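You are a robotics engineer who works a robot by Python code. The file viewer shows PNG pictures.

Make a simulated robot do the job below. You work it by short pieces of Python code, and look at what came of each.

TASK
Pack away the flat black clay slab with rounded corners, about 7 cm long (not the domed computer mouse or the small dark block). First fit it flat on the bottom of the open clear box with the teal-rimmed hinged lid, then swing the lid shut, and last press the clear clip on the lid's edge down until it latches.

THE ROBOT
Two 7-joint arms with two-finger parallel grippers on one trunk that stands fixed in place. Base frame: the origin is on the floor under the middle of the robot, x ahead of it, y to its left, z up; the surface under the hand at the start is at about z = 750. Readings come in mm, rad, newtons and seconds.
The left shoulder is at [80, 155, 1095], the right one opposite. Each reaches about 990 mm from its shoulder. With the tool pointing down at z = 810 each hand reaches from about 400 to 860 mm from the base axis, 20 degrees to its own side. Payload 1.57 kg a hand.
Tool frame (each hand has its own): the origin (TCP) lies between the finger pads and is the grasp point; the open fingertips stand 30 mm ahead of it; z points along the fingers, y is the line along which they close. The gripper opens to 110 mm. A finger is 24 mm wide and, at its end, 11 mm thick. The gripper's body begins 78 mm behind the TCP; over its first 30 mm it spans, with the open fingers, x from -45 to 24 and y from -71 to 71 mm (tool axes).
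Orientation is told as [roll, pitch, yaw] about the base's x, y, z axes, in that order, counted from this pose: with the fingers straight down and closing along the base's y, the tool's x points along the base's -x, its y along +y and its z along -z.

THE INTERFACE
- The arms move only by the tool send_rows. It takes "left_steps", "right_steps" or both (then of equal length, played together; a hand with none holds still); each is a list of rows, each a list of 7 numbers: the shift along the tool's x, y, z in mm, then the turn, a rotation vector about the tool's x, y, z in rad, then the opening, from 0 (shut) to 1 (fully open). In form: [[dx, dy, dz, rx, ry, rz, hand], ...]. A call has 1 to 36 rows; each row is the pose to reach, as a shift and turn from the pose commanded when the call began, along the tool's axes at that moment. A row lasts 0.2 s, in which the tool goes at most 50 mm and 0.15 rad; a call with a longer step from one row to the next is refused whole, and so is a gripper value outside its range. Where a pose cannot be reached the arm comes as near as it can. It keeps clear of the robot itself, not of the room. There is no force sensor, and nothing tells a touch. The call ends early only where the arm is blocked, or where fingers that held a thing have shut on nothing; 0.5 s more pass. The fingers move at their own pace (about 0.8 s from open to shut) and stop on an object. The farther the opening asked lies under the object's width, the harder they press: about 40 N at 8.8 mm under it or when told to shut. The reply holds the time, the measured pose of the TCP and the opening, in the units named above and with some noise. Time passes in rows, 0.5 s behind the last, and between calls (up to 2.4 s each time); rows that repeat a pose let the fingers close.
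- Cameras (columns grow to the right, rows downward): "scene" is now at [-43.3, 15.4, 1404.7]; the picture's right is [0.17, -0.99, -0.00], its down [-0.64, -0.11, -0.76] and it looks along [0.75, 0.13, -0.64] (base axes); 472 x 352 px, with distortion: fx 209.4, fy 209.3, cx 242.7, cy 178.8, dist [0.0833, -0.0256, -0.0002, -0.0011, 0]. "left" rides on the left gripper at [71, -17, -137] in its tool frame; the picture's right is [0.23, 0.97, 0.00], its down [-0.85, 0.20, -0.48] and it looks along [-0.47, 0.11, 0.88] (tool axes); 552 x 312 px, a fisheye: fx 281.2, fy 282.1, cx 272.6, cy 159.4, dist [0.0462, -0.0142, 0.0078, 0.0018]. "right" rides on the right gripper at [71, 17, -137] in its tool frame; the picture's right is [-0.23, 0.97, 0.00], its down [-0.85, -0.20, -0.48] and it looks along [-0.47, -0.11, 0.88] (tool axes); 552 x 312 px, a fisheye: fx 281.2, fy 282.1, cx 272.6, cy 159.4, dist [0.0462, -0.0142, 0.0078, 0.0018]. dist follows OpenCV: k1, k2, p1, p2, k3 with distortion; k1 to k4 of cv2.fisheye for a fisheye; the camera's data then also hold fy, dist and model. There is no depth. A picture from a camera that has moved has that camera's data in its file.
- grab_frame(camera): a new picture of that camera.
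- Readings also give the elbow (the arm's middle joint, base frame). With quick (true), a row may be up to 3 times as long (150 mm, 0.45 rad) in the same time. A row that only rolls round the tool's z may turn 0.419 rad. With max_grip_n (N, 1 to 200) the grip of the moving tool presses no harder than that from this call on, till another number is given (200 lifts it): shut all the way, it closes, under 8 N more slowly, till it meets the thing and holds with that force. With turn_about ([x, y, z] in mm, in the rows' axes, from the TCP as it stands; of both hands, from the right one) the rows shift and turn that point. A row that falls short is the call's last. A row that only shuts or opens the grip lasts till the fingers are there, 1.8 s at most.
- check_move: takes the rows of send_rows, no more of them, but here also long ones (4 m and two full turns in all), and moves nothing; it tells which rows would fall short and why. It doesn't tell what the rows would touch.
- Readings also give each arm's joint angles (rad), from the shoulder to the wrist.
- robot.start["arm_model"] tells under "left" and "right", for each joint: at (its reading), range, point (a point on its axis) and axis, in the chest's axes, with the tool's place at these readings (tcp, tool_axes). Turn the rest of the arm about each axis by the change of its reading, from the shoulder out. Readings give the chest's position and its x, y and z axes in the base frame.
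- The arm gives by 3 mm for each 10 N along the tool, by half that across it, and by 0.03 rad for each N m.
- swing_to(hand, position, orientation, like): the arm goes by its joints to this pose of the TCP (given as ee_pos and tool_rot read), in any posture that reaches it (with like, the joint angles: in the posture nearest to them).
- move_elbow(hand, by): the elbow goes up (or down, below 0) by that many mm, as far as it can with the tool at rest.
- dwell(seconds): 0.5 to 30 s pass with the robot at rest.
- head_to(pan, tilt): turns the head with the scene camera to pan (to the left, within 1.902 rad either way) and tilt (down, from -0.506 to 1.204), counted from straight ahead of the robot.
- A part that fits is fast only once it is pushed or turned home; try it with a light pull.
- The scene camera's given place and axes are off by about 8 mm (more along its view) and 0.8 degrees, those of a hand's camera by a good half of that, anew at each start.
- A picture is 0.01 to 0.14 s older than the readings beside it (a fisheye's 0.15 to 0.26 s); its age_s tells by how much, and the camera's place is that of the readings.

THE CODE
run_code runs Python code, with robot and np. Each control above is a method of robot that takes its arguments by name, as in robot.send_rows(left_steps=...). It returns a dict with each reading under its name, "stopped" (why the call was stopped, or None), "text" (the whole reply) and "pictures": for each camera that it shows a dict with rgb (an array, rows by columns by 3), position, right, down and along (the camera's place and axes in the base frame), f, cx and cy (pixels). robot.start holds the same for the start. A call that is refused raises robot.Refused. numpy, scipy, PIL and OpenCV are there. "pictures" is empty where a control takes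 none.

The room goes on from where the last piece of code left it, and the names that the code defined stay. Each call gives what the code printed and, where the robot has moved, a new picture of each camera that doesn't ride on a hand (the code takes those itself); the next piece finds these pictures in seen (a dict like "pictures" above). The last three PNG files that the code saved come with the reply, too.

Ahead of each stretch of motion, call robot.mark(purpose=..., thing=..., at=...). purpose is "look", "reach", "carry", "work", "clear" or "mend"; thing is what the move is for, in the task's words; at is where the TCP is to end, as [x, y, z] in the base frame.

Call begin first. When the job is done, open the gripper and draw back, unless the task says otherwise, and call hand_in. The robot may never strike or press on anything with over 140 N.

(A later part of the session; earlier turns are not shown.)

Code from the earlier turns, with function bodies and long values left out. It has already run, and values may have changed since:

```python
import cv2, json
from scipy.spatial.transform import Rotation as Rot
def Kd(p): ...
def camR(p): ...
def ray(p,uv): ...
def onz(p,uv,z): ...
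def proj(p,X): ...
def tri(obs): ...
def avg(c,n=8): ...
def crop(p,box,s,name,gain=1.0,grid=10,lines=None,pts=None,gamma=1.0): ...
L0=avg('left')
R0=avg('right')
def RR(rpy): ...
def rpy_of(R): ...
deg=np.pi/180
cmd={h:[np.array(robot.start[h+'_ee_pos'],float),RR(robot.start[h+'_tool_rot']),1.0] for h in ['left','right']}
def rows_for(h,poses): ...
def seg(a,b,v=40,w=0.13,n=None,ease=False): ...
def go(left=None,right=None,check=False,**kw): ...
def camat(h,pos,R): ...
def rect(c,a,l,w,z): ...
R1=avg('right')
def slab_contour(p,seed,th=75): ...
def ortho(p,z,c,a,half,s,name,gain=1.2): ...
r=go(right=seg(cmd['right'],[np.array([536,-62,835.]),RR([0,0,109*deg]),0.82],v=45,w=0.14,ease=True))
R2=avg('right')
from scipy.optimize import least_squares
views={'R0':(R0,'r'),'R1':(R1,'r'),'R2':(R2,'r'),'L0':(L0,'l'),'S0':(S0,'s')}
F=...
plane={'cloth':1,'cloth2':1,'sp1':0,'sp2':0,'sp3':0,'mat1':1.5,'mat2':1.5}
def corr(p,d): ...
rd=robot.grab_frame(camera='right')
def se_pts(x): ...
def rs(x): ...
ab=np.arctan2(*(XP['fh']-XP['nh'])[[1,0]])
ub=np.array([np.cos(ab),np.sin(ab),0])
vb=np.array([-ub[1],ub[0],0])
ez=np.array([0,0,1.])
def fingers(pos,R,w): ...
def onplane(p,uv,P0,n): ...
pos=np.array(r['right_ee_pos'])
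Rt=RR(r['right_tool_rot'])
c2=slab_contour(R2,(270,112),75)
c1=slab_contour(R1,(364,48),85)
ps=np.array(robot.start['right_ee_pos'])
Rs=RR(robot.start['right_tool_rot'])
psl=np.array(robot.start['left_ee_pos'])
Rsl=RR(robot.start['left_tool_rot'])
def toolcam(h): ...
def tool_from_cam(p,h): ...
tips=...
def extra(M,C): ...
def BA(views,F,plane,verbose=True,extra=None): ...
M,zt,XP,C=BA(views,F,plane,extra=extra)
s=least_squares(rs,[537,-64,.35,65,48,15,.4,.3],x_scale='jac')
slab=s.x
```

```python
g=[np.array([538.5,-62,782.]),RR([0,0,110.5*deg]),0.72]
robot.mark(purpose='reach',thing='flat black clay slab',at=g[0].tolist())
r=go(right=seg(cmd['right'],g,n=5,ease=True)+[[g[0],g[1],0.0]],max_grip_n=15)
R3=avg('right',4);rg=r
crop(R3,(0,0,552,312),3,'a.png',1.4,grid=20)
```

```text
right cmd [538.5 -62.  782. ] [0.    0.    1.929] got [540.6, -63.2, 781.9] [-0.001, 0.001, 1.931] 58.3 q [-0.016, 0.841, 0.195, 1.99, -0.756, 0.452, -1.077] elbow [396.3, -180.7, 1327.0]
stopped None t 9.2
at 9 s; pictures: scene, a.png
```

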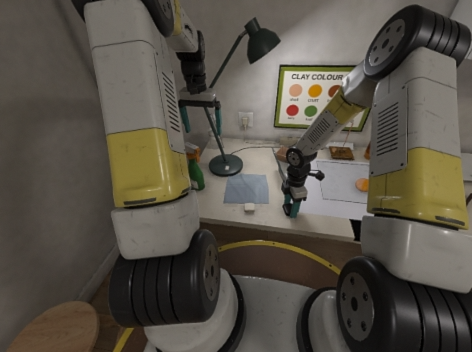

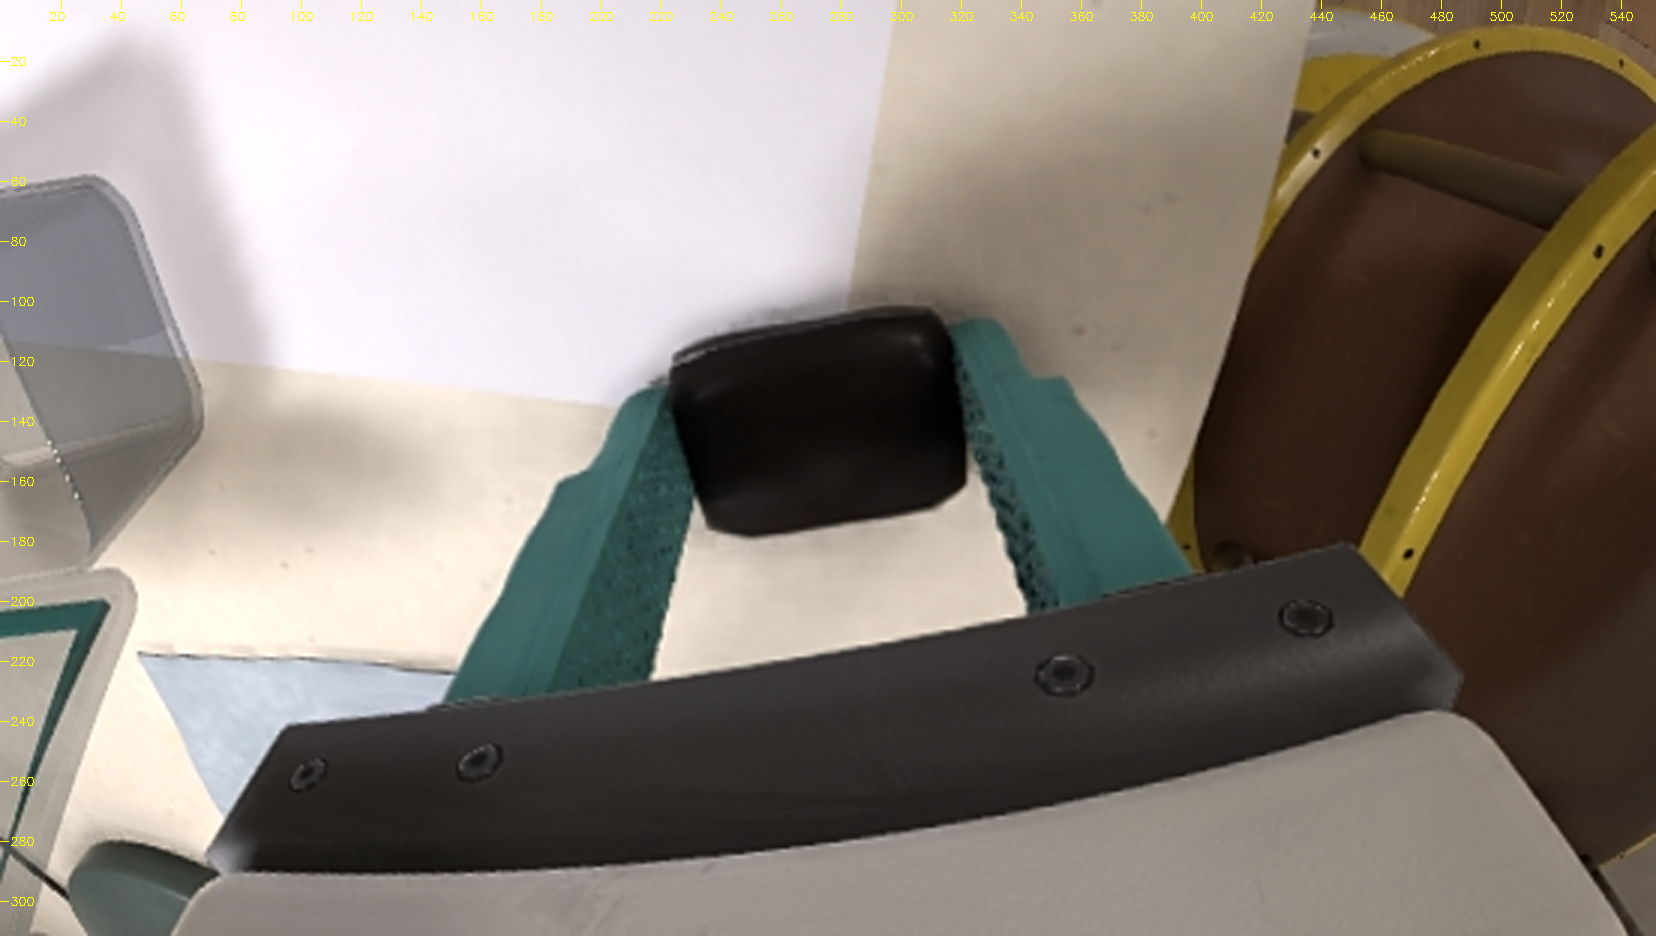

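```python
bc=(XP['nh']+XP['fh'])/2-47.7*vb;bc[2]=0;print(bc)
B=lambda u,v,z:bc+u*ub+v*vb+z*ez
toB=lambda X:np.array(X-bc)@np.stack([ub,vb,ez],1)
for k in ['nh','fh','nt','ft']:print(k,toB(XP[k]))
crop(R0,(490,90,540,165),14,'a.png',1.4,grid=5)
crop(L0,(30,75,85,160),12,'b.png',1.4,grid=5)
crop(R2,(0,240,80,312),12,'c.png',1.4,grid=5)
def side(p,uv):
    o=toB(p['position']);v=ray(p,uv)@np.stack([ub,vb,ez],1);return o,v
for v,uvs in {'R0':[(506,106),(519.5,123),(521,142),(517,146),(510,144),(508,125)],'L0':[(48,90.5),(45,105),(48,117),(57,140)],'R2':[(27,272),(2,300),(20,269.5)]}.items():
    for uv in uvs:
        o,d=side(C[v],uv);print(v,uv,[np.round(o+d*(z-o[2])/d[2],1) for z in (885,895,905)])
```

```text
[751.244 -57.805   0.   ]
nh [-57.792  47.619 807.661]
fh [ 57.792  47.781 808.217]
nt [-55.786  75.389 881.615]
ft [ 59.8    75.437 881.916]
R0 (506, 106) [array([-35.7,  82.9, 885. ]), array([-43.2,  75.1, 895. ]), array([-50.8,  67.2, 905. ])]
R0 (519.5, 123) [array([  7.1, 107.9, 885. ]), array([ -1.8,  99.3, 895. ]), array([-10.6,  90.6, 905. ])]
R0 (521, 142) [array([ 45.2, 108.9, 885. ]), array([ 35.2, 100.2, 895. ]), array([ 25.1,  91.5, 905. ])]
R0 (517, 146) [array([ 48.3,  99.2, 885. ]), array([ 38.2,  90.8, 895. ]), array([ 28. ,  82.4, 905. ])]
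R0 (510, 144) [array([ 35.9,  83.7, 885. ]), array([ 26.1,  75.8, 895. ]), array([ 16.4,  67.9, 905. ])]
R0 (508, 125) [array([ -1.6,  82.7, 885. ]), array([-10.2,  74.9, 895. ]), array([-18.8,  67. , 905. ])]
L0 (48, 90.5) [array([-38.6,  72.4, 885. ]), array([-39.9,  82.4, 895. ]), array([-41.2,  92.4, 905. ])]
L0 (45, 105) [array([-20.2,  58.2, 885. ]), array([-22.1,  68.6, 895. ]), array([-24. ,  79.1, 905. ])]
L0 (48, 117) [array([ -2.7,  56.3, 885. ]), array([ -5.2,  66.9, 895. ]), array([ -7.7,  77.4, 905. ])]
L0 (57, 140) [array([ 32.8,  58. , 885. ]), array([ 29.2,  68.5, 895. ]), array([ 25.5,  79. , 905. ])]
R2 (27, 272) [array([-27. ,  84.3, 885. ]), array([-49.6,  72.8, 895. ]), array([-72.2,  61.2, 905. ])]
R2 (2, 300) [array([ 68.8, 128.5, 885. ]), array([ 35.1, 111.9, 895. ]), array([  1.4,  95.2, 905. ])]
R2 (20, 269.5) [array([-20. ,  82.1, 885. ]), array([-43.4,  70.8, 895. ]), array([-66.8,  59.5, 905. ])]
at 9 s; pictures: a.png, b.png, c.png
```

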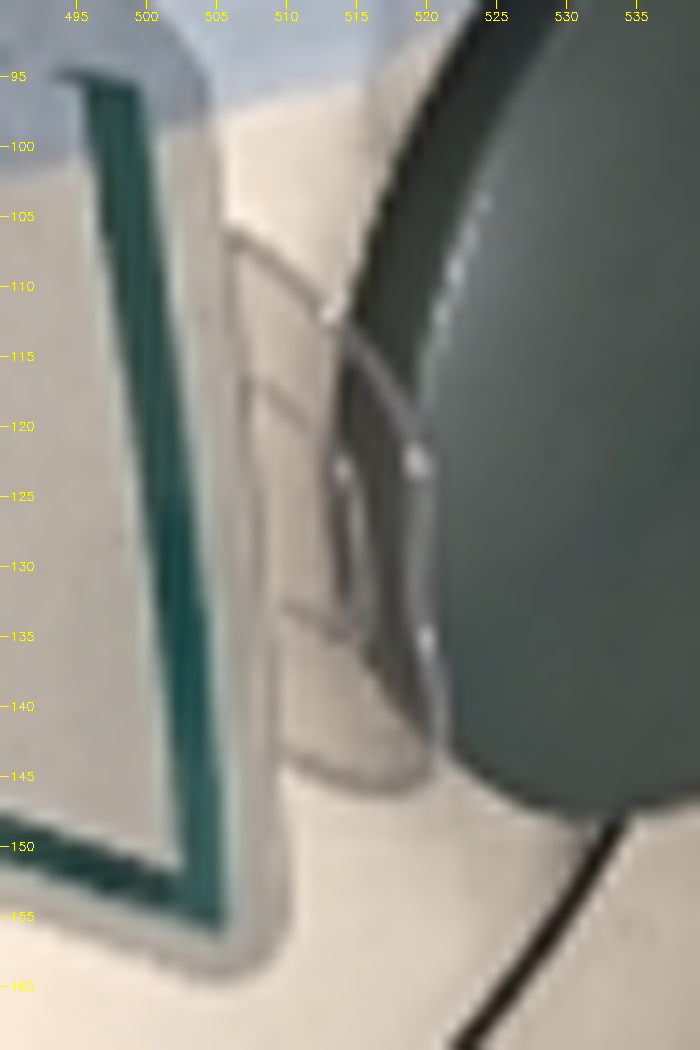

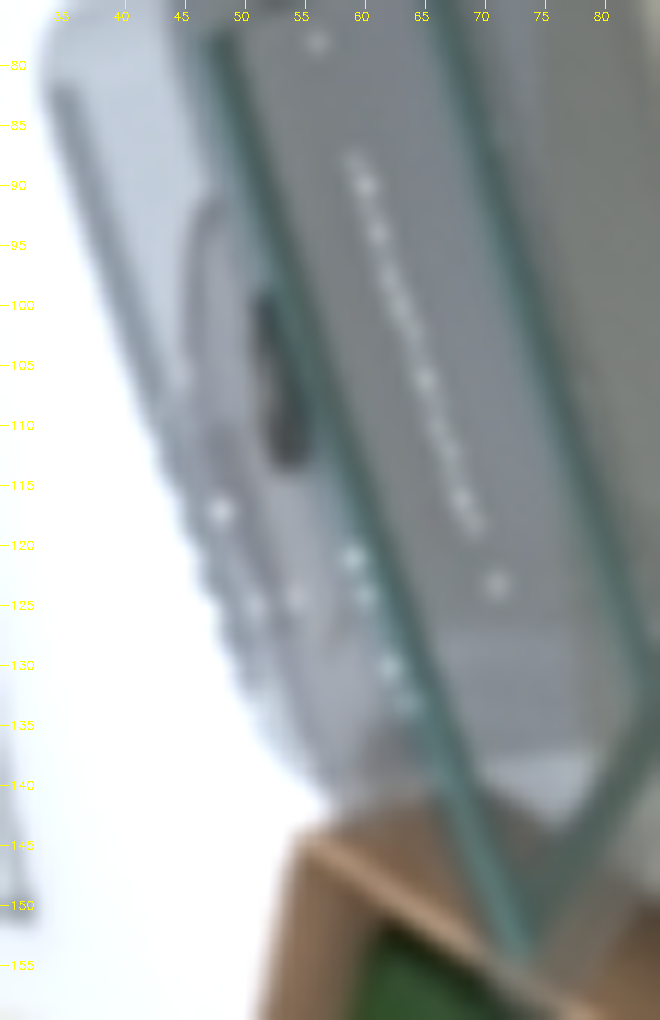

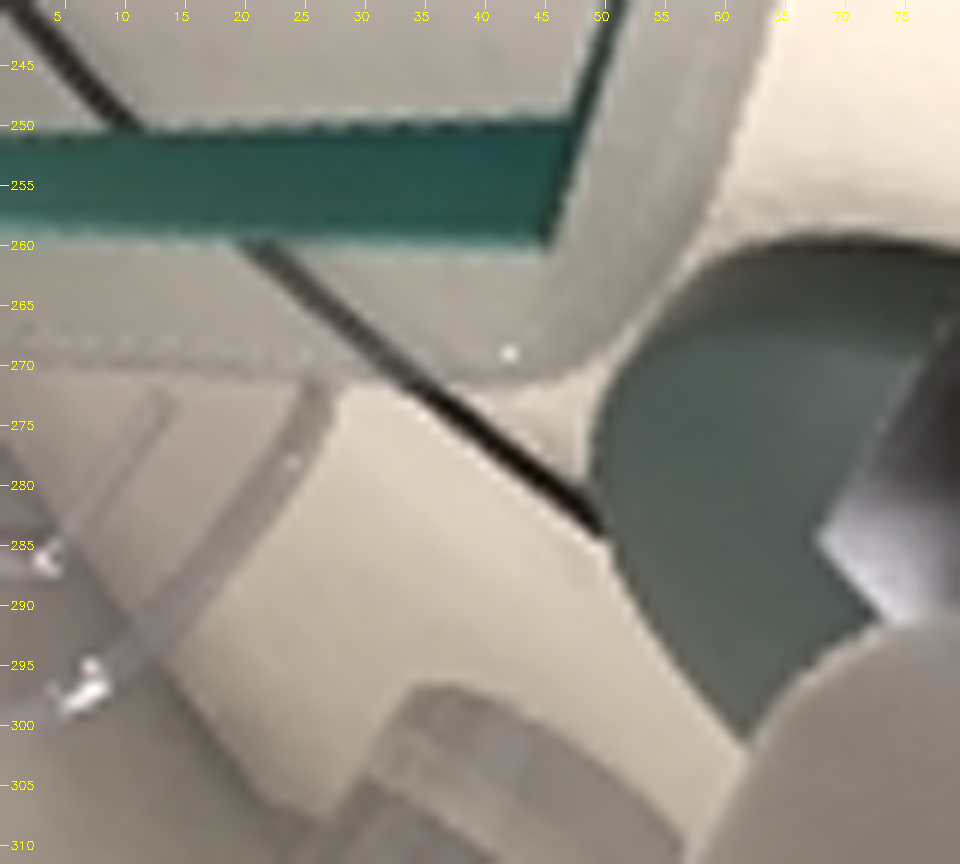

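```python
def bez(a,ctrl,b,n,rot=None):
    P=np.array([a[0]]+list(ctrl)+[b[0]],float);ts=np.linspace(0,1,400)
    from math import comb
    k=len(P)-1;Q=sum(comb(k,i)*(ts**i*(1-ts)**(k-i))[:,None]*P[i] for i in range(k+1))
    L=np.r_[0,np.cumsum(np.linalg.norm(np.diff(Q,axis=0),axis=1))]
    out=seg(a,b,n=n,ease=True)
    for i in range(n):
        t=(i+1)/n;t=t*t*(3-2*t);out[i][0]=np.array([np.interp(t*L[-1],L,Q[:,j]) for j in range(3)])
    return out
Rb=RR([0,0,ab+np.pi/2])
tg=[B(0,0,850),Rb,0.0]
robot.mark(purpose='carry',thing='flat black clay slab',at=B(0,0,785).tolist())
path=bez(cmd['right'],[cmd['right'][0]+[0,0,95],B(-140,0,870)],tg,11)
print([toB(p[0]).round().tolist() for p in path])
r=go(right=path)
R4=avg('right');r4=r
c4=corr(R4,M['r'])
boxL=[rect(bc,ab,123,82,802.5),rect(bc,ab,112,70,748.5)]
crop(c4,(100,0,460,260),4,'a.png',1.3,grid=20,lines=boxL)
crop(c4,(100,0,460,260),4,'b.png',1.3,grid=20)
```

```text
[[-205.0, 58.0, 788.0], [-203.0, 57.0, 805.0], [-196.0, 52.0, 829.0], [-177.0, 40.0, 850.0], [-147.0, 26.0, 861.0], [-113.0, 14.0, 862.0], [-79.0, 7.0, 860.0], [-48.0, 2.0, 857.0], [-23.0, 1.0, 853.0], [-6.0, 0.0, 851.0], [0.0, 0.0, 850.0]]
right cmd [751.244 -57.805 850.   ] [0.    0.    1.868] got [751.0, -57.5, 851.2] [-0.001, 0.004, 1.872] 58.3 q [0.028, 1.108, 0.358, 1.091, -0.56, 1.059, -1.428] elbow [444.3, -172.4, 1235.7]
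stopped None t 11.8
at 12 s; pictures: scene, a.png, b.png
```

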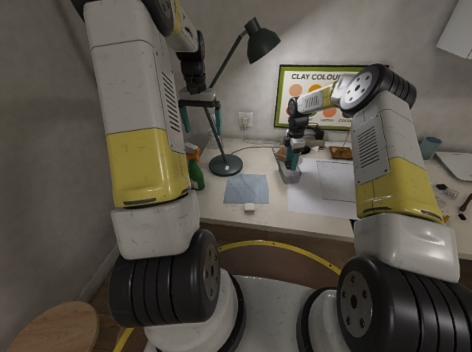

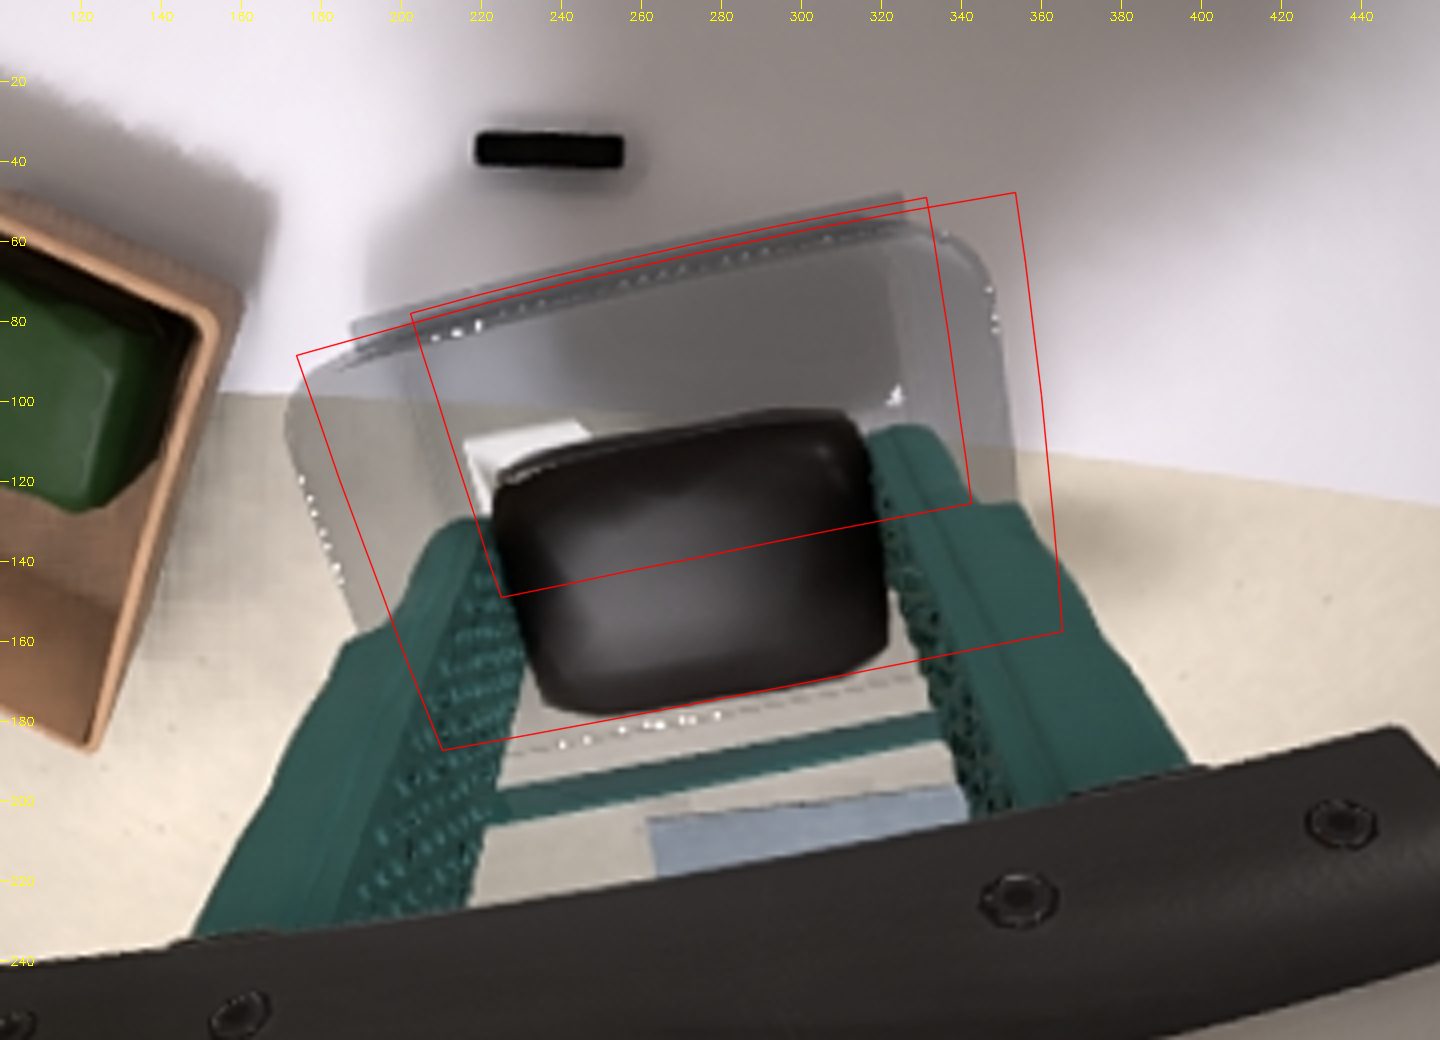

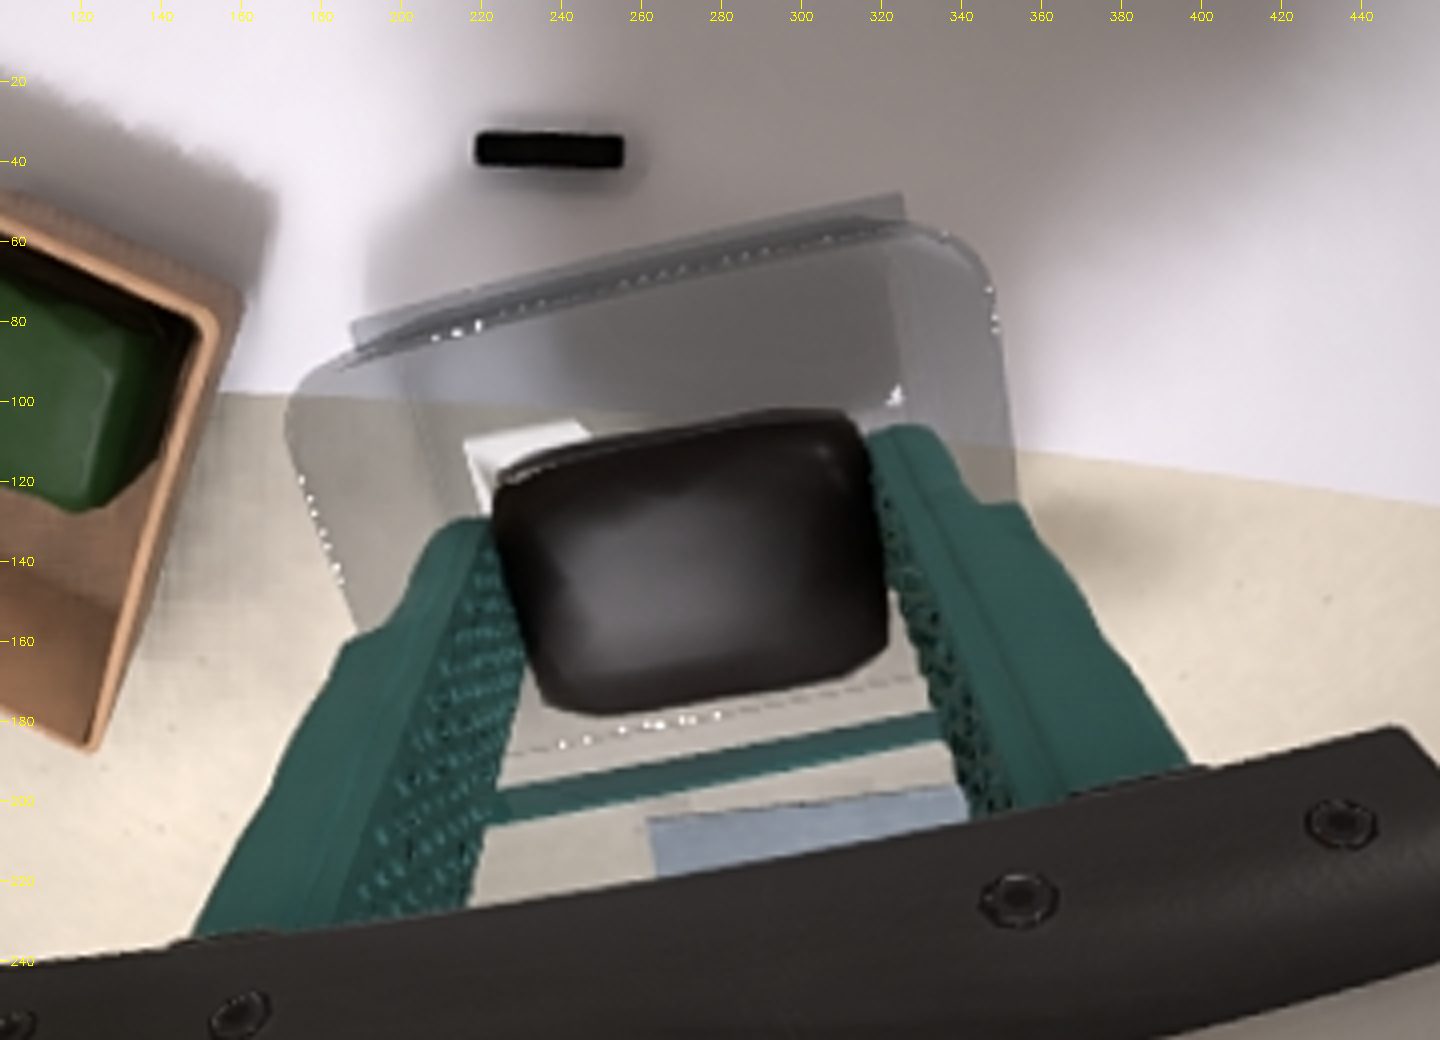

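```python
a,b=tool_from_cam(R4,'right');print(a,rpy_of(b))
def camfrom(h,pos,R,rgb):
    t=corr(toolcam(h),M[h[0]]);q=dict(t);q['position']=pos+R@t['position']
    for k in ['right','down','along']:q[k]=R@t[k]
    q['rgb']=rgb;return q
c4=camfrom('right',np.array(r4['right_ee_pos']),RR(r4['right_tool_rot']),R4['rgb'])
print(toB(onz(c4,[(174,119),(183.5,145),(349,72),(353.5,118),(209,83.5),(307,59.5),(240,186),(279,178.5),(187,80.5),(325.3,47.7)],802.5)))
print(toB(onz(c4,[(255.5,37.5),(218.5,37),(261.5,204)],750)),toB(XP['st1']),toB(XP['st2']),toB(XP['cloth']))
```

```text
[752.115 -57.324 851.379] [-0.003  0.005  1.87 ]
[[ 67.769 -19.488 802.5  ]
 [ 67.975   1.567 802.5  ]
 [-57.423 -25.333 802.5  ]
 [-56.684   7.651 802.5  ]
 [ 34.997 -37.471 802.5  ]
 [-31.32  -38.544 802.5  ]
 [ 36.169  45.153 802.5  ]
 [  4.875  44.863 802.5  ]
 [ 49.166 -43.391 802.5  ]
 [-44.323 -43.91  802.5  ]]
[[  1.684 -56.649 750.   ]
 [ 30.934 -64.555 750.   ]
 [ 35.368 104.361 750.   ]] [ -3.359 -57.373 749.796] [ 26.415 -65.366 752.045] [ 30.78  104.343 748.372]
at 12 s; pictures: none, as the robot has not moved
```

```python
tg=[B(5.3,2.7,785),Rb,0.0]
robot.mark(purpose='carry',thing='flat black clay slab',at=tg[0].tolist())
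path=bez(cmd['right'],[B(5.3,2.7,842),B(5.3,2.7,835)],tg,7)
r=go(right=path);r5=r
R5=avg('right');L5=avg('left')
crop(R5,(100,0,460,260),4,'a.png',1.3,grid=20)
crop(L5,(15,45,125,185),7,'b.png',1.4)
```

```text
right cmd [755.52 -53.67 785.  ] [0.    0.    1.868] got [754.7, -54.7, 786.2] [-0.001, 0.004, 1.872] 58.3 q [0.021, 1.222, 0.332, 1.038, -0.578, 0.991, -1.426] elbow [461.6, -167.3, 1196.5]
stopped None t 13.4
at 13 s; pictures: scene, a.png, b.png
```

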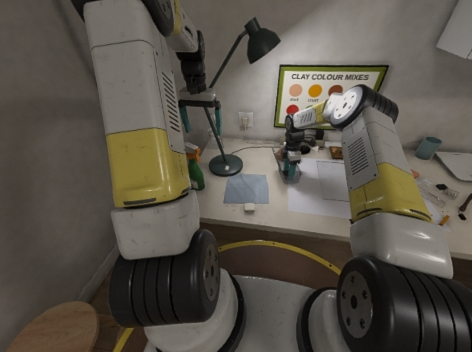

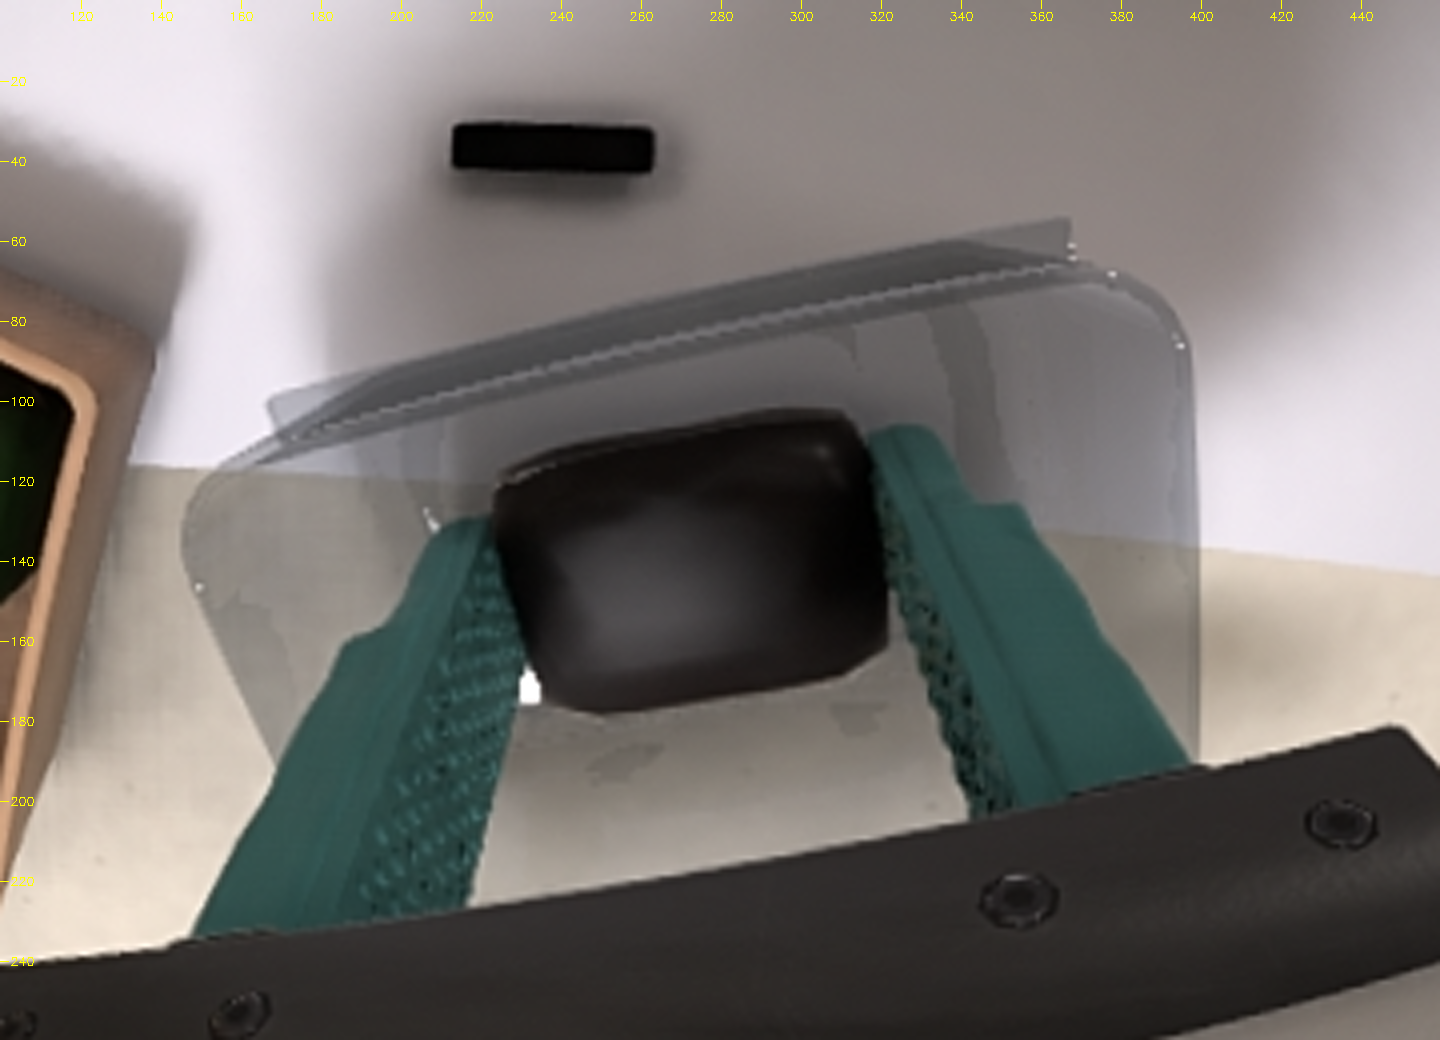

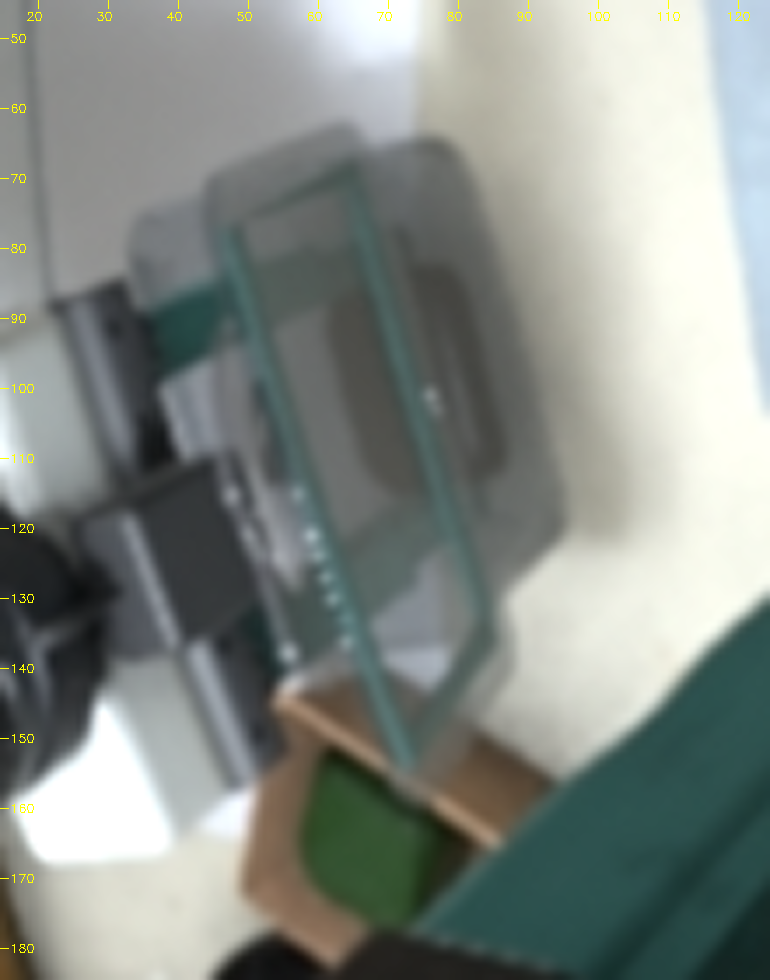

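```python
c5=camfrom('right',np.array(r5['right_ee_pos']),RR(r5['right_tool_rot']),R5['rgb'])
a,b=tool_from_cam(R5,'right');print(a,rpy_of(b))
a,b=tool_from_cam(R3,'right');print(a,rpy_of(b))
from scipy.optimize import brentq
def zscale(ca,pa,cb,pb,d=None):
    def f(z):
        A=onz(ca,pa,z);Bb=onz(cb,pb,z)
        if d is None: return np.linalg.norm(A[0]-A[1])-np.linalg.norm(Bb[0]-Bb[1])
        return abs((A[0]-A[1])@d)-abs((Bb[0]-Bb[1])@d)
    z=brentq(f,650,880);return z,toB(onz(ca,pa,z)).round(1).tolist(),toB(onz(cb,pb,z)).round(1).tolist()
print('ledge',zscale(c4,[(187,80.5),(325.3,47.7)],c5,[(166,99.5),(367.3,54)]))
print('rim',zscale(c4,[(174,119),(353.5,118)],c5,[(155.5,163),(399.5,130)],ub))
print('stick',zscale(c4,[(255.7,37.5),(218.3,37)],c5,[(263.3,37.3),(212.7,36.3)]))
print(toB(onz(c5,[(200,101.5),(300,76.5),(200,105),(300,80)],803)))
views.update({'R3':(R3,'r'),'R4':(R4,'r'),'R5':(R5,'r')})
crop(R3,(0,40,180,300),5,'a.png',1.4);crop(R4,(330,90,552,220),6,'b.png',1.3);crop(R5,(380,100,552,220),7,'c.png',1.3)
```

```text
[756.074 -55.009 786.994] [-0.001  0.006  1.87 ]
[538.704 -63.687 782.884] [-0.002  0.002  1.932]
ledge (789.5276252147083, [[53.8, -41.6, 789.5], [-46.3, -42.2, 789.5]], [[48.7, -42.7, 789.5], [-51.4, -43.1, 789.5]])
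rim (792.7823043365642, [[72.2, -16.9, 792.8], [-58.8, 11.7, 792.8]], [[66.8, -11.5, 792.8], [-64.2, -2.5, 792.8]])
stick (736.1646342477618, [[2.6, -55.9, 736.2], [33.9, -64.4, 736.2]], [[-2.7, -56.6, 736.2], [28.6, -65.3, 736.2]])
[[ 27.329 -40.249 803.   ]
 [-17.367 -41.156 803.   ]
 [ 27.832 -38.709 803.   ]
 [-17.085 -39.675 803.   ]]
at 13 s; pictures: a.png, b.png, c.png
```

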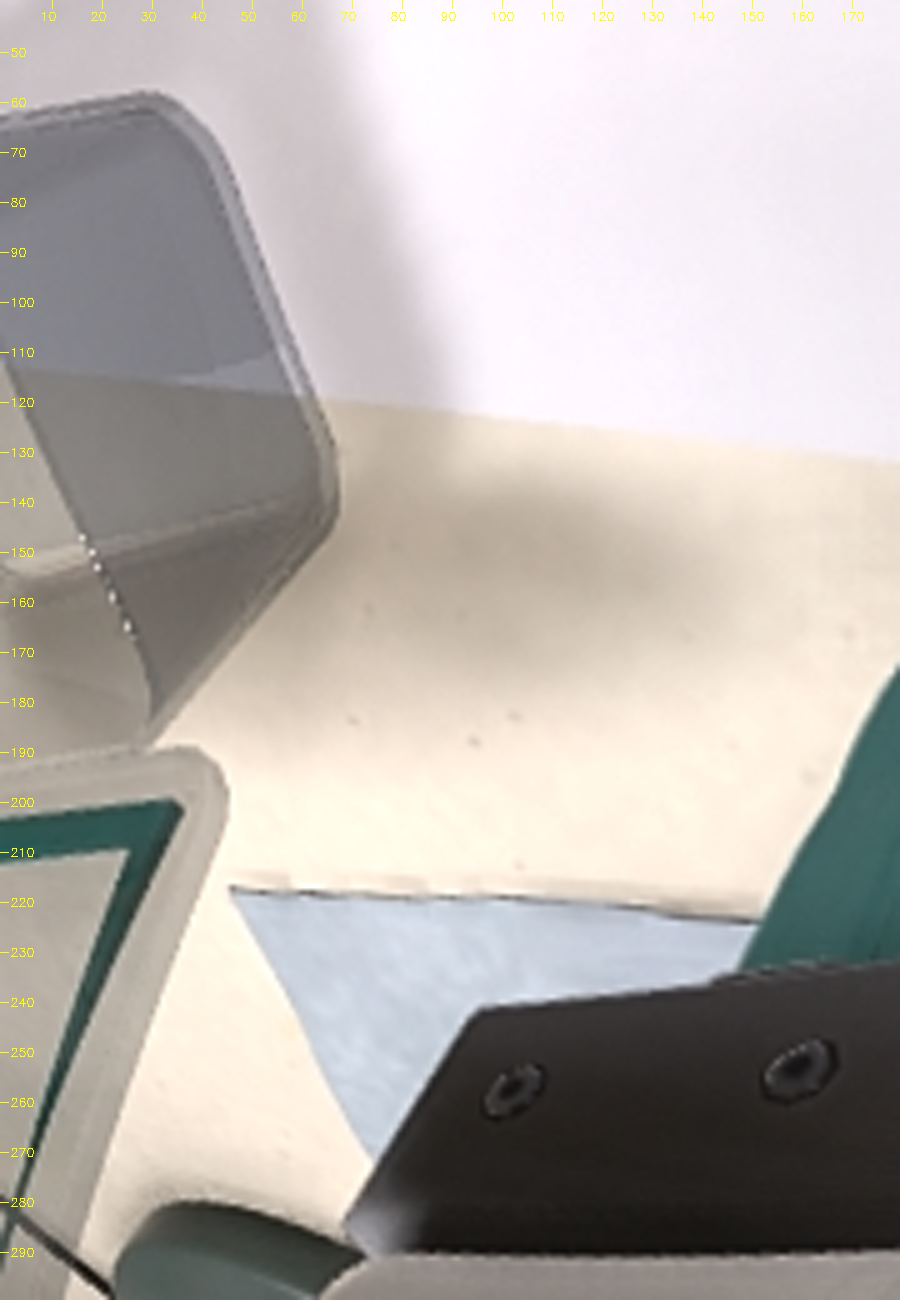

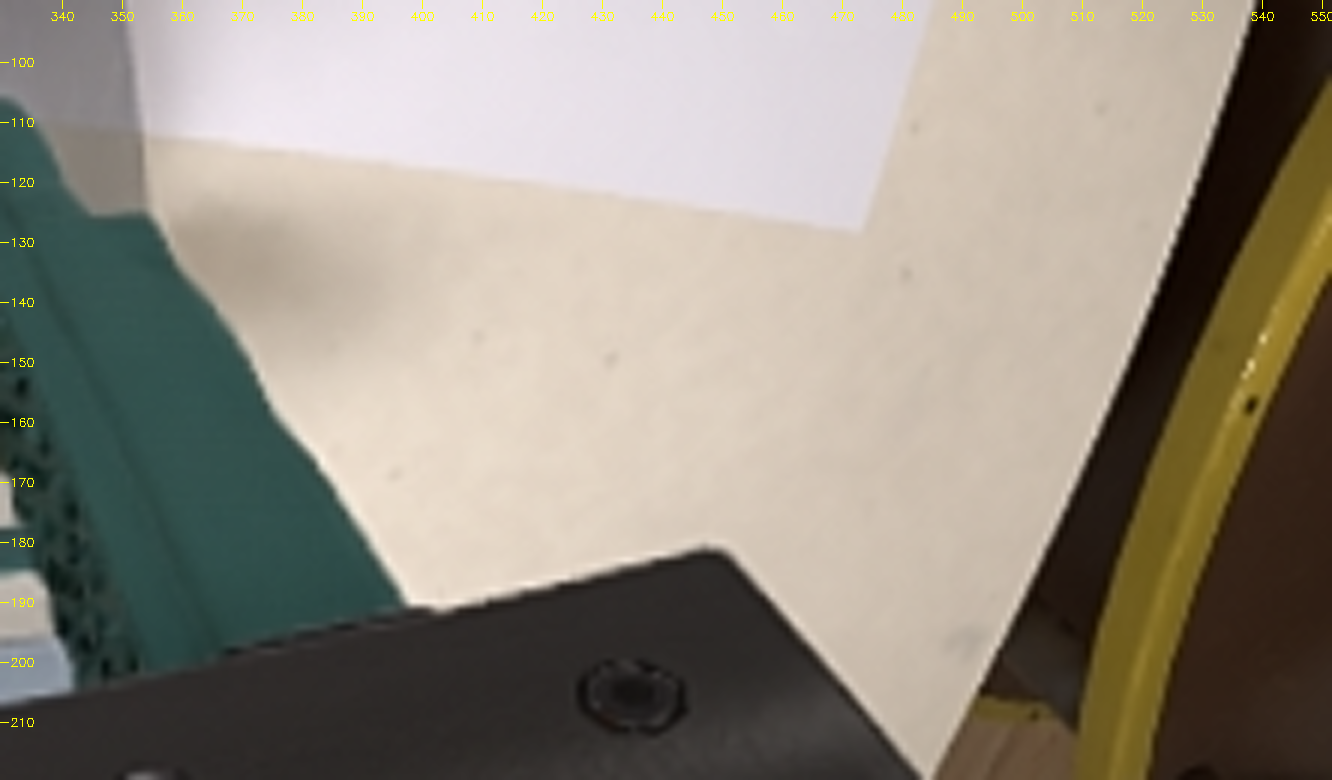

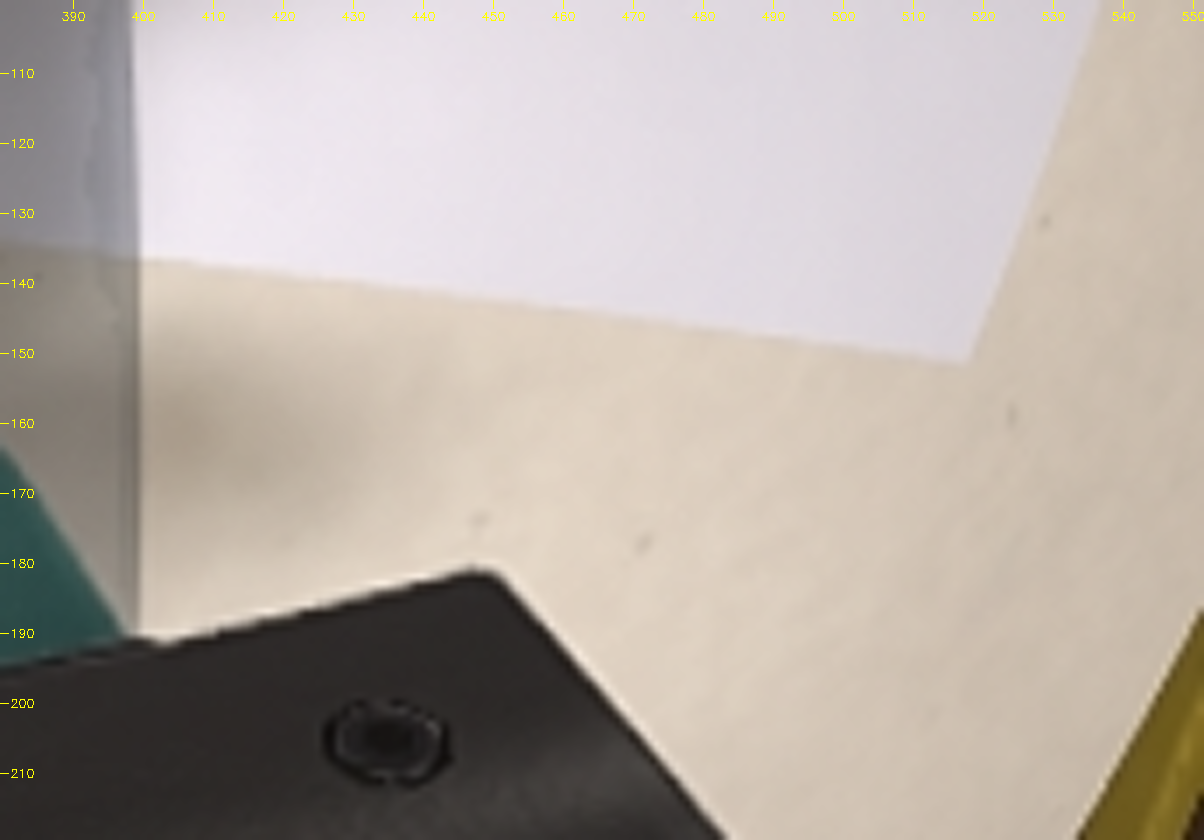

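```python
def speck(p,uv,r=3):
    g=p['rgb'].mean(2).astype(np.float32);d=cv2.GaussianBlur(g,(0,0),3)-cv2.GaussianBlur(g,(0,0),0.9)
    x,y=int(round(uv[0])),int(round(uv[1]));w=d[y-r:y+r+1,x-r:x+r+1];j,i=np.unravel_index(w.argmax(),w.shape);x+=i-r;y+=j-r
    dx=(d[y,x-1]-d[y,x+1])/(2*(d[y,x-1]-2*d[y,x]+d[y,x+1]));dy=(d[y-1,x]-d[y+1,x])/(2*(d[y-1,x]-2*d[y,x]+d[y+1,x]))
    return (round(float(x+dx),2),round(float(y+dy),2))
F['sp1']['R3']=speck(R3,(94.5,187.7));F['sp2']['R3']=speck(R3,(102.5,182.7));F['sp3']['R3']=speck(R3,(359,109.7));F['sp3']['R4']=speck(R4,(513.3,107.5));F['sp2']['R4']=speck(R4,(395.3,168.5))
F['cloth']['R3']=(45.5,217);F['cloth']['R4']=(261.5,204);F['nh']['R3']=(35.7,200.5)
F['st1']={'R4':(255.7,37.5),'R5':(263.3,37.3),'R1':(195.5,122)};F['st2']={'R4':(218.3,37),'R5':(212.7,36.3),'R1':(180,135.5),'R2':(14.5,52)}
F['sp4']={'R4':speck(R4,(431.3,149.3)),'R5':speck(R5,(471.3,177))}
F['sp5']={'R4':speck(R4,(480.6,135)),'R5':speck(R5,(524,158.5))}
F['sp6']={'R4':speck(R4,(482,110.7)),'R5':speck(R5,(528.8,131.2))}
F['pap']={'R4':(473.4,128.3),'R5':(518,151.7)}
F['lg1']={'R4':(325.3,47.7),'R5':(367.3,54),'R1':(214,111),'R2':(38.5,52.5)}
F['lg2']={'R4':(187,80.5),'R5':(166,99.5)}
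X4=onz(c4,F['sp4']['R4'],748)
for v in ['R1','R2','R3']:
    uv=proj(corr(views[v][0],M['r']),X4-4*ub);F['sp4'][v]=speck(views[v][0],uv,5);print(v,uv,F['sp4'][v])
plane.update({'sp4':0,'sp5':0,'sp6':0,'pap':0.1})
def BA(views,F,plane,verbose=True,extra=None,pn=2.0,rn=0.004):
    vn=list(views);fn=list(F)
    X0=np.array([XP[f] if f in XP else (onz(views[list(F[f])[0]][0],list(F[f].values())[0],749) if f in plane else tri([(views[v][0],uv) for v,uv in F[f].items()])[0]) for f in fn])
    def unpack(x):
        M={'r':x[0:6],'l':x[6:12],'s':x[12:18]};z=x[18];V=x[19:19+6*len(vn)].reshape(-1,6);X=x[19+6*len(vn):].reshape(-1,3)
        return M,z,V,X,{v:corr(views[v][0],M[views[v][1]]+V[i]) for i,v in enumerate(vn)}
    idx={v:[i for i,f in enumerate(fn) if v in F[f]] for v in vn};UV={v:np.array([F[fn[i]][v] for i in idx[v]]) for v in vn}
    def res(x):
        M,z,V,X,C=unpack(x);o=[]
        for k,(a,b) in {'r':(4,.006),'l':(4,.006),'s':(7,.01)}.items(): o+=[M[k][:3]/a,M[k][3:]/b]
        o+=[V[:,:3].ravel()/pn,V[:,3:].ravel()/rn,[(z-750)/3]]
        for v in vn:o.append(((proj(C[v],X[idx[v]])-UV[v])/0.4).ravel())
        for i,f in enumerate(fn):
            if f in plane:o.append([(X[i,2]-z-plane[f])/(0.3+plane[f])])
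        if extra: o+=extra(M,C)
        return np.concatenate(o)
    s=least_squares(res,np.r_[np.zeros(18),750,np.zeros(6*len(vn)),X0.ravel()],x_scale='jac',loss='soft_l1',f_scale=2)
    M,z,V,X,C=unpack(s.x); sd=np.sqrt(np.diag(np.linalg.inv(s.jac.T@s.jac)))
    if verbose:
        print(M,'z',z,'sd',sd[:6],sd[18],'cost',s.cost)
        for i,f in enumerate(fn): print(f,toB(X[i]).round(1),{v:(proj(C[v],X[i])-uv).round(1).tolist() for v,uv in F[f].items()})
    return M,z,dict(zip(fn,X)),C
XP['lg2']=B(48,-44,796)
M,zt,XP,C=BA(views,F,plane,extra=extra)
def true_tool(c,h):
    t=corr(toolcam(h),M[h[0]]);R=camR(c)@camR(t).T;return c['position']-R@t['position'],R
for v in views:
    if v[0]=='R':
        a,b=true_tool(C[v],'right');a2,b2=tool_from_cam(views[v][0],'right');print(v,a,rpy_of(b),'minus reported',a-a2,rpy_of(b)-rpy_of(b2))
```

```text
R1 [351.618  89.332] (349.9, 88.12)
R2 [217.909 144.313] (219.28, 143.23)
R3 [207.628 172.523] (209.59, 171.78)
{'r': array([-0.597, -0.36 ,  3.763, -0.001,  0.004, -0.005]), 'l': array([ 1.379,  0.626, -0.681, -0.004, -0.003,  0.003]), 's': array([-3.733,  0.04 ,  0.587, -0.01 , -0.009,  0.008])} z 748.4515001464687 sd [0.67  0.688 1.101 0.003 0.003 0.003] 1.7582956400814662 cost 293.3113593982657
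nh [-57.3  47.9 808.9] {'R0': [-0.1, 0.2], 'R1': [-0.0, 0.3], 'R2': [-0.1, 0.5], 'L0': [-0.1, -0.7], 'R3': [0.1, -0.4]}
nt [-55.2  75.4 882.3] {'R0': [-0.1, 0.0], 'R1': [0.1, -0.1], 'R2': [-0.0, -0.0], 'L0': [0.1, 0.0], 'S0': [-0.0, -1.1]}
fh [ 58.5  47.8 808.9] {'R0': [-0.0, 0.0], 'R1': [0.2, -0.7], 'R2': [-0.2, 0.2], 'L0': [0.1, 0.3]}
ft [ 60.5  75.5 882.9] {'R0': [0.1, 0.3], 'L0': [0.0, -0.1], 'S0': [0.1, 0.4]}
mat1 [-161.9 -100.   750. ] {'R0': [0.0, -0.1], 'L0': [-0.1, 0.2], 'S0': [-0.0, 0.1]}
mat2 [ 101.2 -180.7  748. ] {'R0': [0.2, -0.0], 'L0': [-0.1, -0.2], 'S0': [-0.0, 0.1], 'R1': [-0.2, 0.1]}
cloth [ 32.2 104.1 748.6] {'R0': [-0.3, -0.2], 'L0': [0.0, 0.5], 'S0': [-0.0, 0.0], 'R1': [0.2, 0.2], 'R2': [-0.3, -0.8], 'R3': [0.1, 0.1], 'R4': [0.3, 0.5]}
cloth2 [-156.4  131.9  749.6] {'R2': [-0.2, 0.0], 'R0': [-0.1, -0.3], 'S0': [-0.0, 0.0]}
st1 [ -1.5 -57.4 749.6] {'R4': [0.0, 0.3], 'R5': [-0.0, -0.1], 'R1': [-0.2, -0.2]}
st2 [ 27.  -65.4 752.9] {'R4': [0.2, 0.1], 'R5': [-0.1, -0.0], 'R1': [-0.0, 0.5], 'R2': [0.1, -0.4]}
sp1 [-52.1  78.7 748.5] {'R2': [0.1, 0.1], 'R1': [-0.2, -0.1], 'R0': [0.2, 0.1], 'R3': [0.1, -0.0]}
sp2 [-63.7  75.3 749. ] {'R2': [0.2, 0.0], 'R1': [0.4, 0.0], 'R3': [0.4, 0.2], 'R4': [-45.2, -4.9]}
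sp3 [-261.7   48.8  748.5] {'R2': [-0.2, 0.1], 'R1': [-0.1, 0.3], 'R3': [0.3, -0.2], 'R4': [-0.0, 0.1]}
sp4 [-153.3   78.9  748. ] {'R4': [0.4, 0.0], 'R5': [0.3, 0.2], 'R1': [-0.1, -0.1], 'R2': [0.5, -0.4], 'R3': [-2.6, 0.5]}
sp5 [-216.3   74.4  748.5] {'R4': [0.0, 0.0], 'R5': [-0.0, -0.0]}
sp6 [-214.6   45.5  748.5] {'R4': [0.1, -0.1], 'R5': [-0.1, 0.0]}
pap [-204.9   64.1  748.6] {'R4': [0.1, 0.1], 'R5': [-0.1, -0.1]}
lg1 [-48.  -44.3 796.3] {'R4': [0.1, -0.1], 'R5': [-0.1, -0.1], 'R1': [-0.0, -0.1], 'R2': [-0.0, 0.2]}
lg2 [ 47.1 -44.2 798.7] {'R4': [-0.1, -0.1], 'R5': [0.1, 0.1]}
R0 [ 601.664 -323.818 1076.91 ] [-0.001  0.003  0.001] minus reported [-0.523 -0.845 -0.028] [-0.001  0.002  0.001]
R1 [648.884 -95.765 955.147] [-0.009  0.002  1.135] minus reported [-0.327  1.619 -0.774] [-0.004 -0.001  0.003]
R2 [538.062 -65.252 837.671] [-0.002  0.004  1.89 ] minus reported [2.118 0.312 1.675] [-0.004  0.005 -0.009]
R3 [539.89  -64.287 782.532] [ 0.003 -0.001  1.933] minus reported [ 1.186 -0.599 -0.352] [ 0.005 -0.004  0.001]
R4 [748.68  -59.42  849.916] [-0.     0.005  1.872] minus reported [-3.434 -2.096 -1.463] [0.003 0.    0.003]
R5 [756.389 -54.412 788.327] [-0.001  0.004  1.873] minus reported [0.315 0.597 1.333] [ 0.    -0.002  0.003]
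at 13 s; pictures: none, as the robot has not moved
```

```python
del F['sp2']['R4']; del F['sp4']['R3']
p=cmd['right'][0]-[0,0,3.5]-1.5*ub
robot.mark(purpose='carry',thing='flat black clay slab',at=p.tolist())
r=go(right=seg(cmd['right'],[p,Rb,0.0],n=2)+[[p,Rb,0.63]])
R6=avg('right',4)
crop(R6,(100,0,460,260),4,'a.png',1.3,grid=20)
# plans
H=np.array([45.5,803.]);phi=40*deg
RL=Rot.from_rotvec(-phi*ub).as_matrix()@RR([0,0,ab])
psi=30*deg
RC=Rot.from_rotvec(psi*ub).as_matrix()@Rb
print('left z',RL[:,2]@vb,RL[2,2],'right z',RC[:,2]@vb,RC[2,2])
def lid_pose(al,s=68,gap=0,u=0):
    d=np.array([-np.cos(al),np.sin(al)]);n=np.array([np.sin(al),np.cos(al)])
    t=H+s*d+(4+gap+11*abs(np.sin(al-phi)))*n
    return [B(u,t[0],t[1])-30*RL[:,2],RL,0.0]
def clip_pose(v,z,u=0,R=None,g=0.18):
    R=RC if R is None else R
    return [B(u,v,z)-R@np.array([-12,0,30.]),R,g]
Lpre=lid_pose(110.5*deg,gap=18);Rwait=clip_pose(-88,838)
print(Lpre[0],Rwait[0],toB(Rwait[0]))
go(left=seg(cmd['left'],Lpre)+[lid_pose(a*deg) for a in range(110,-1,-10)],check=True)
go(right=seg(cmd['right'],Rwait,n=10)+[clip_pose(-46,790)]*12,left=seg(cmd['left'],Lpre,n=10)+[lid_pose(a*deg) for a in range(110,-1,-10)],check=True)
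```

```text
right cmd [754.086 -54.11  781.5  ] [0.    0.    1.868] got [755.9, -54.9, 783.9] [0.0, 0.003, 1.872] 69.3 q [0.023, 1.225, 0.332, 1.04, -0.578, 0.99, -1.428] elbow [464.4, -167.2, 1193.1]
stopped None t 14.5
left z -0.6427876096865394 -0.7660444431189781 right z 0.5 -0.8660254037844387
[716.397  55.892 878.339] [ 784.472 -166.22   857.981] [  -0.    -113.392  857.981]
left hand would fall short: row 12, 13, 14, 15, 16, 17, 18, 19, 20 (row 12: the arm would meet the other arm; short by 12.0 mm and 0.0 rad; no clear posture reaches the last pose from here; it does with the tool turned by [-0.244, -0.07, 0.0] rad about the base axes)
right hand would fall short: row 10 (row 10: the arm is stretched; short by 7.0 mm and 0.035 rad; another posture of the arm reaches the last pose)
at 15 s; pictures: scene, a.png
```

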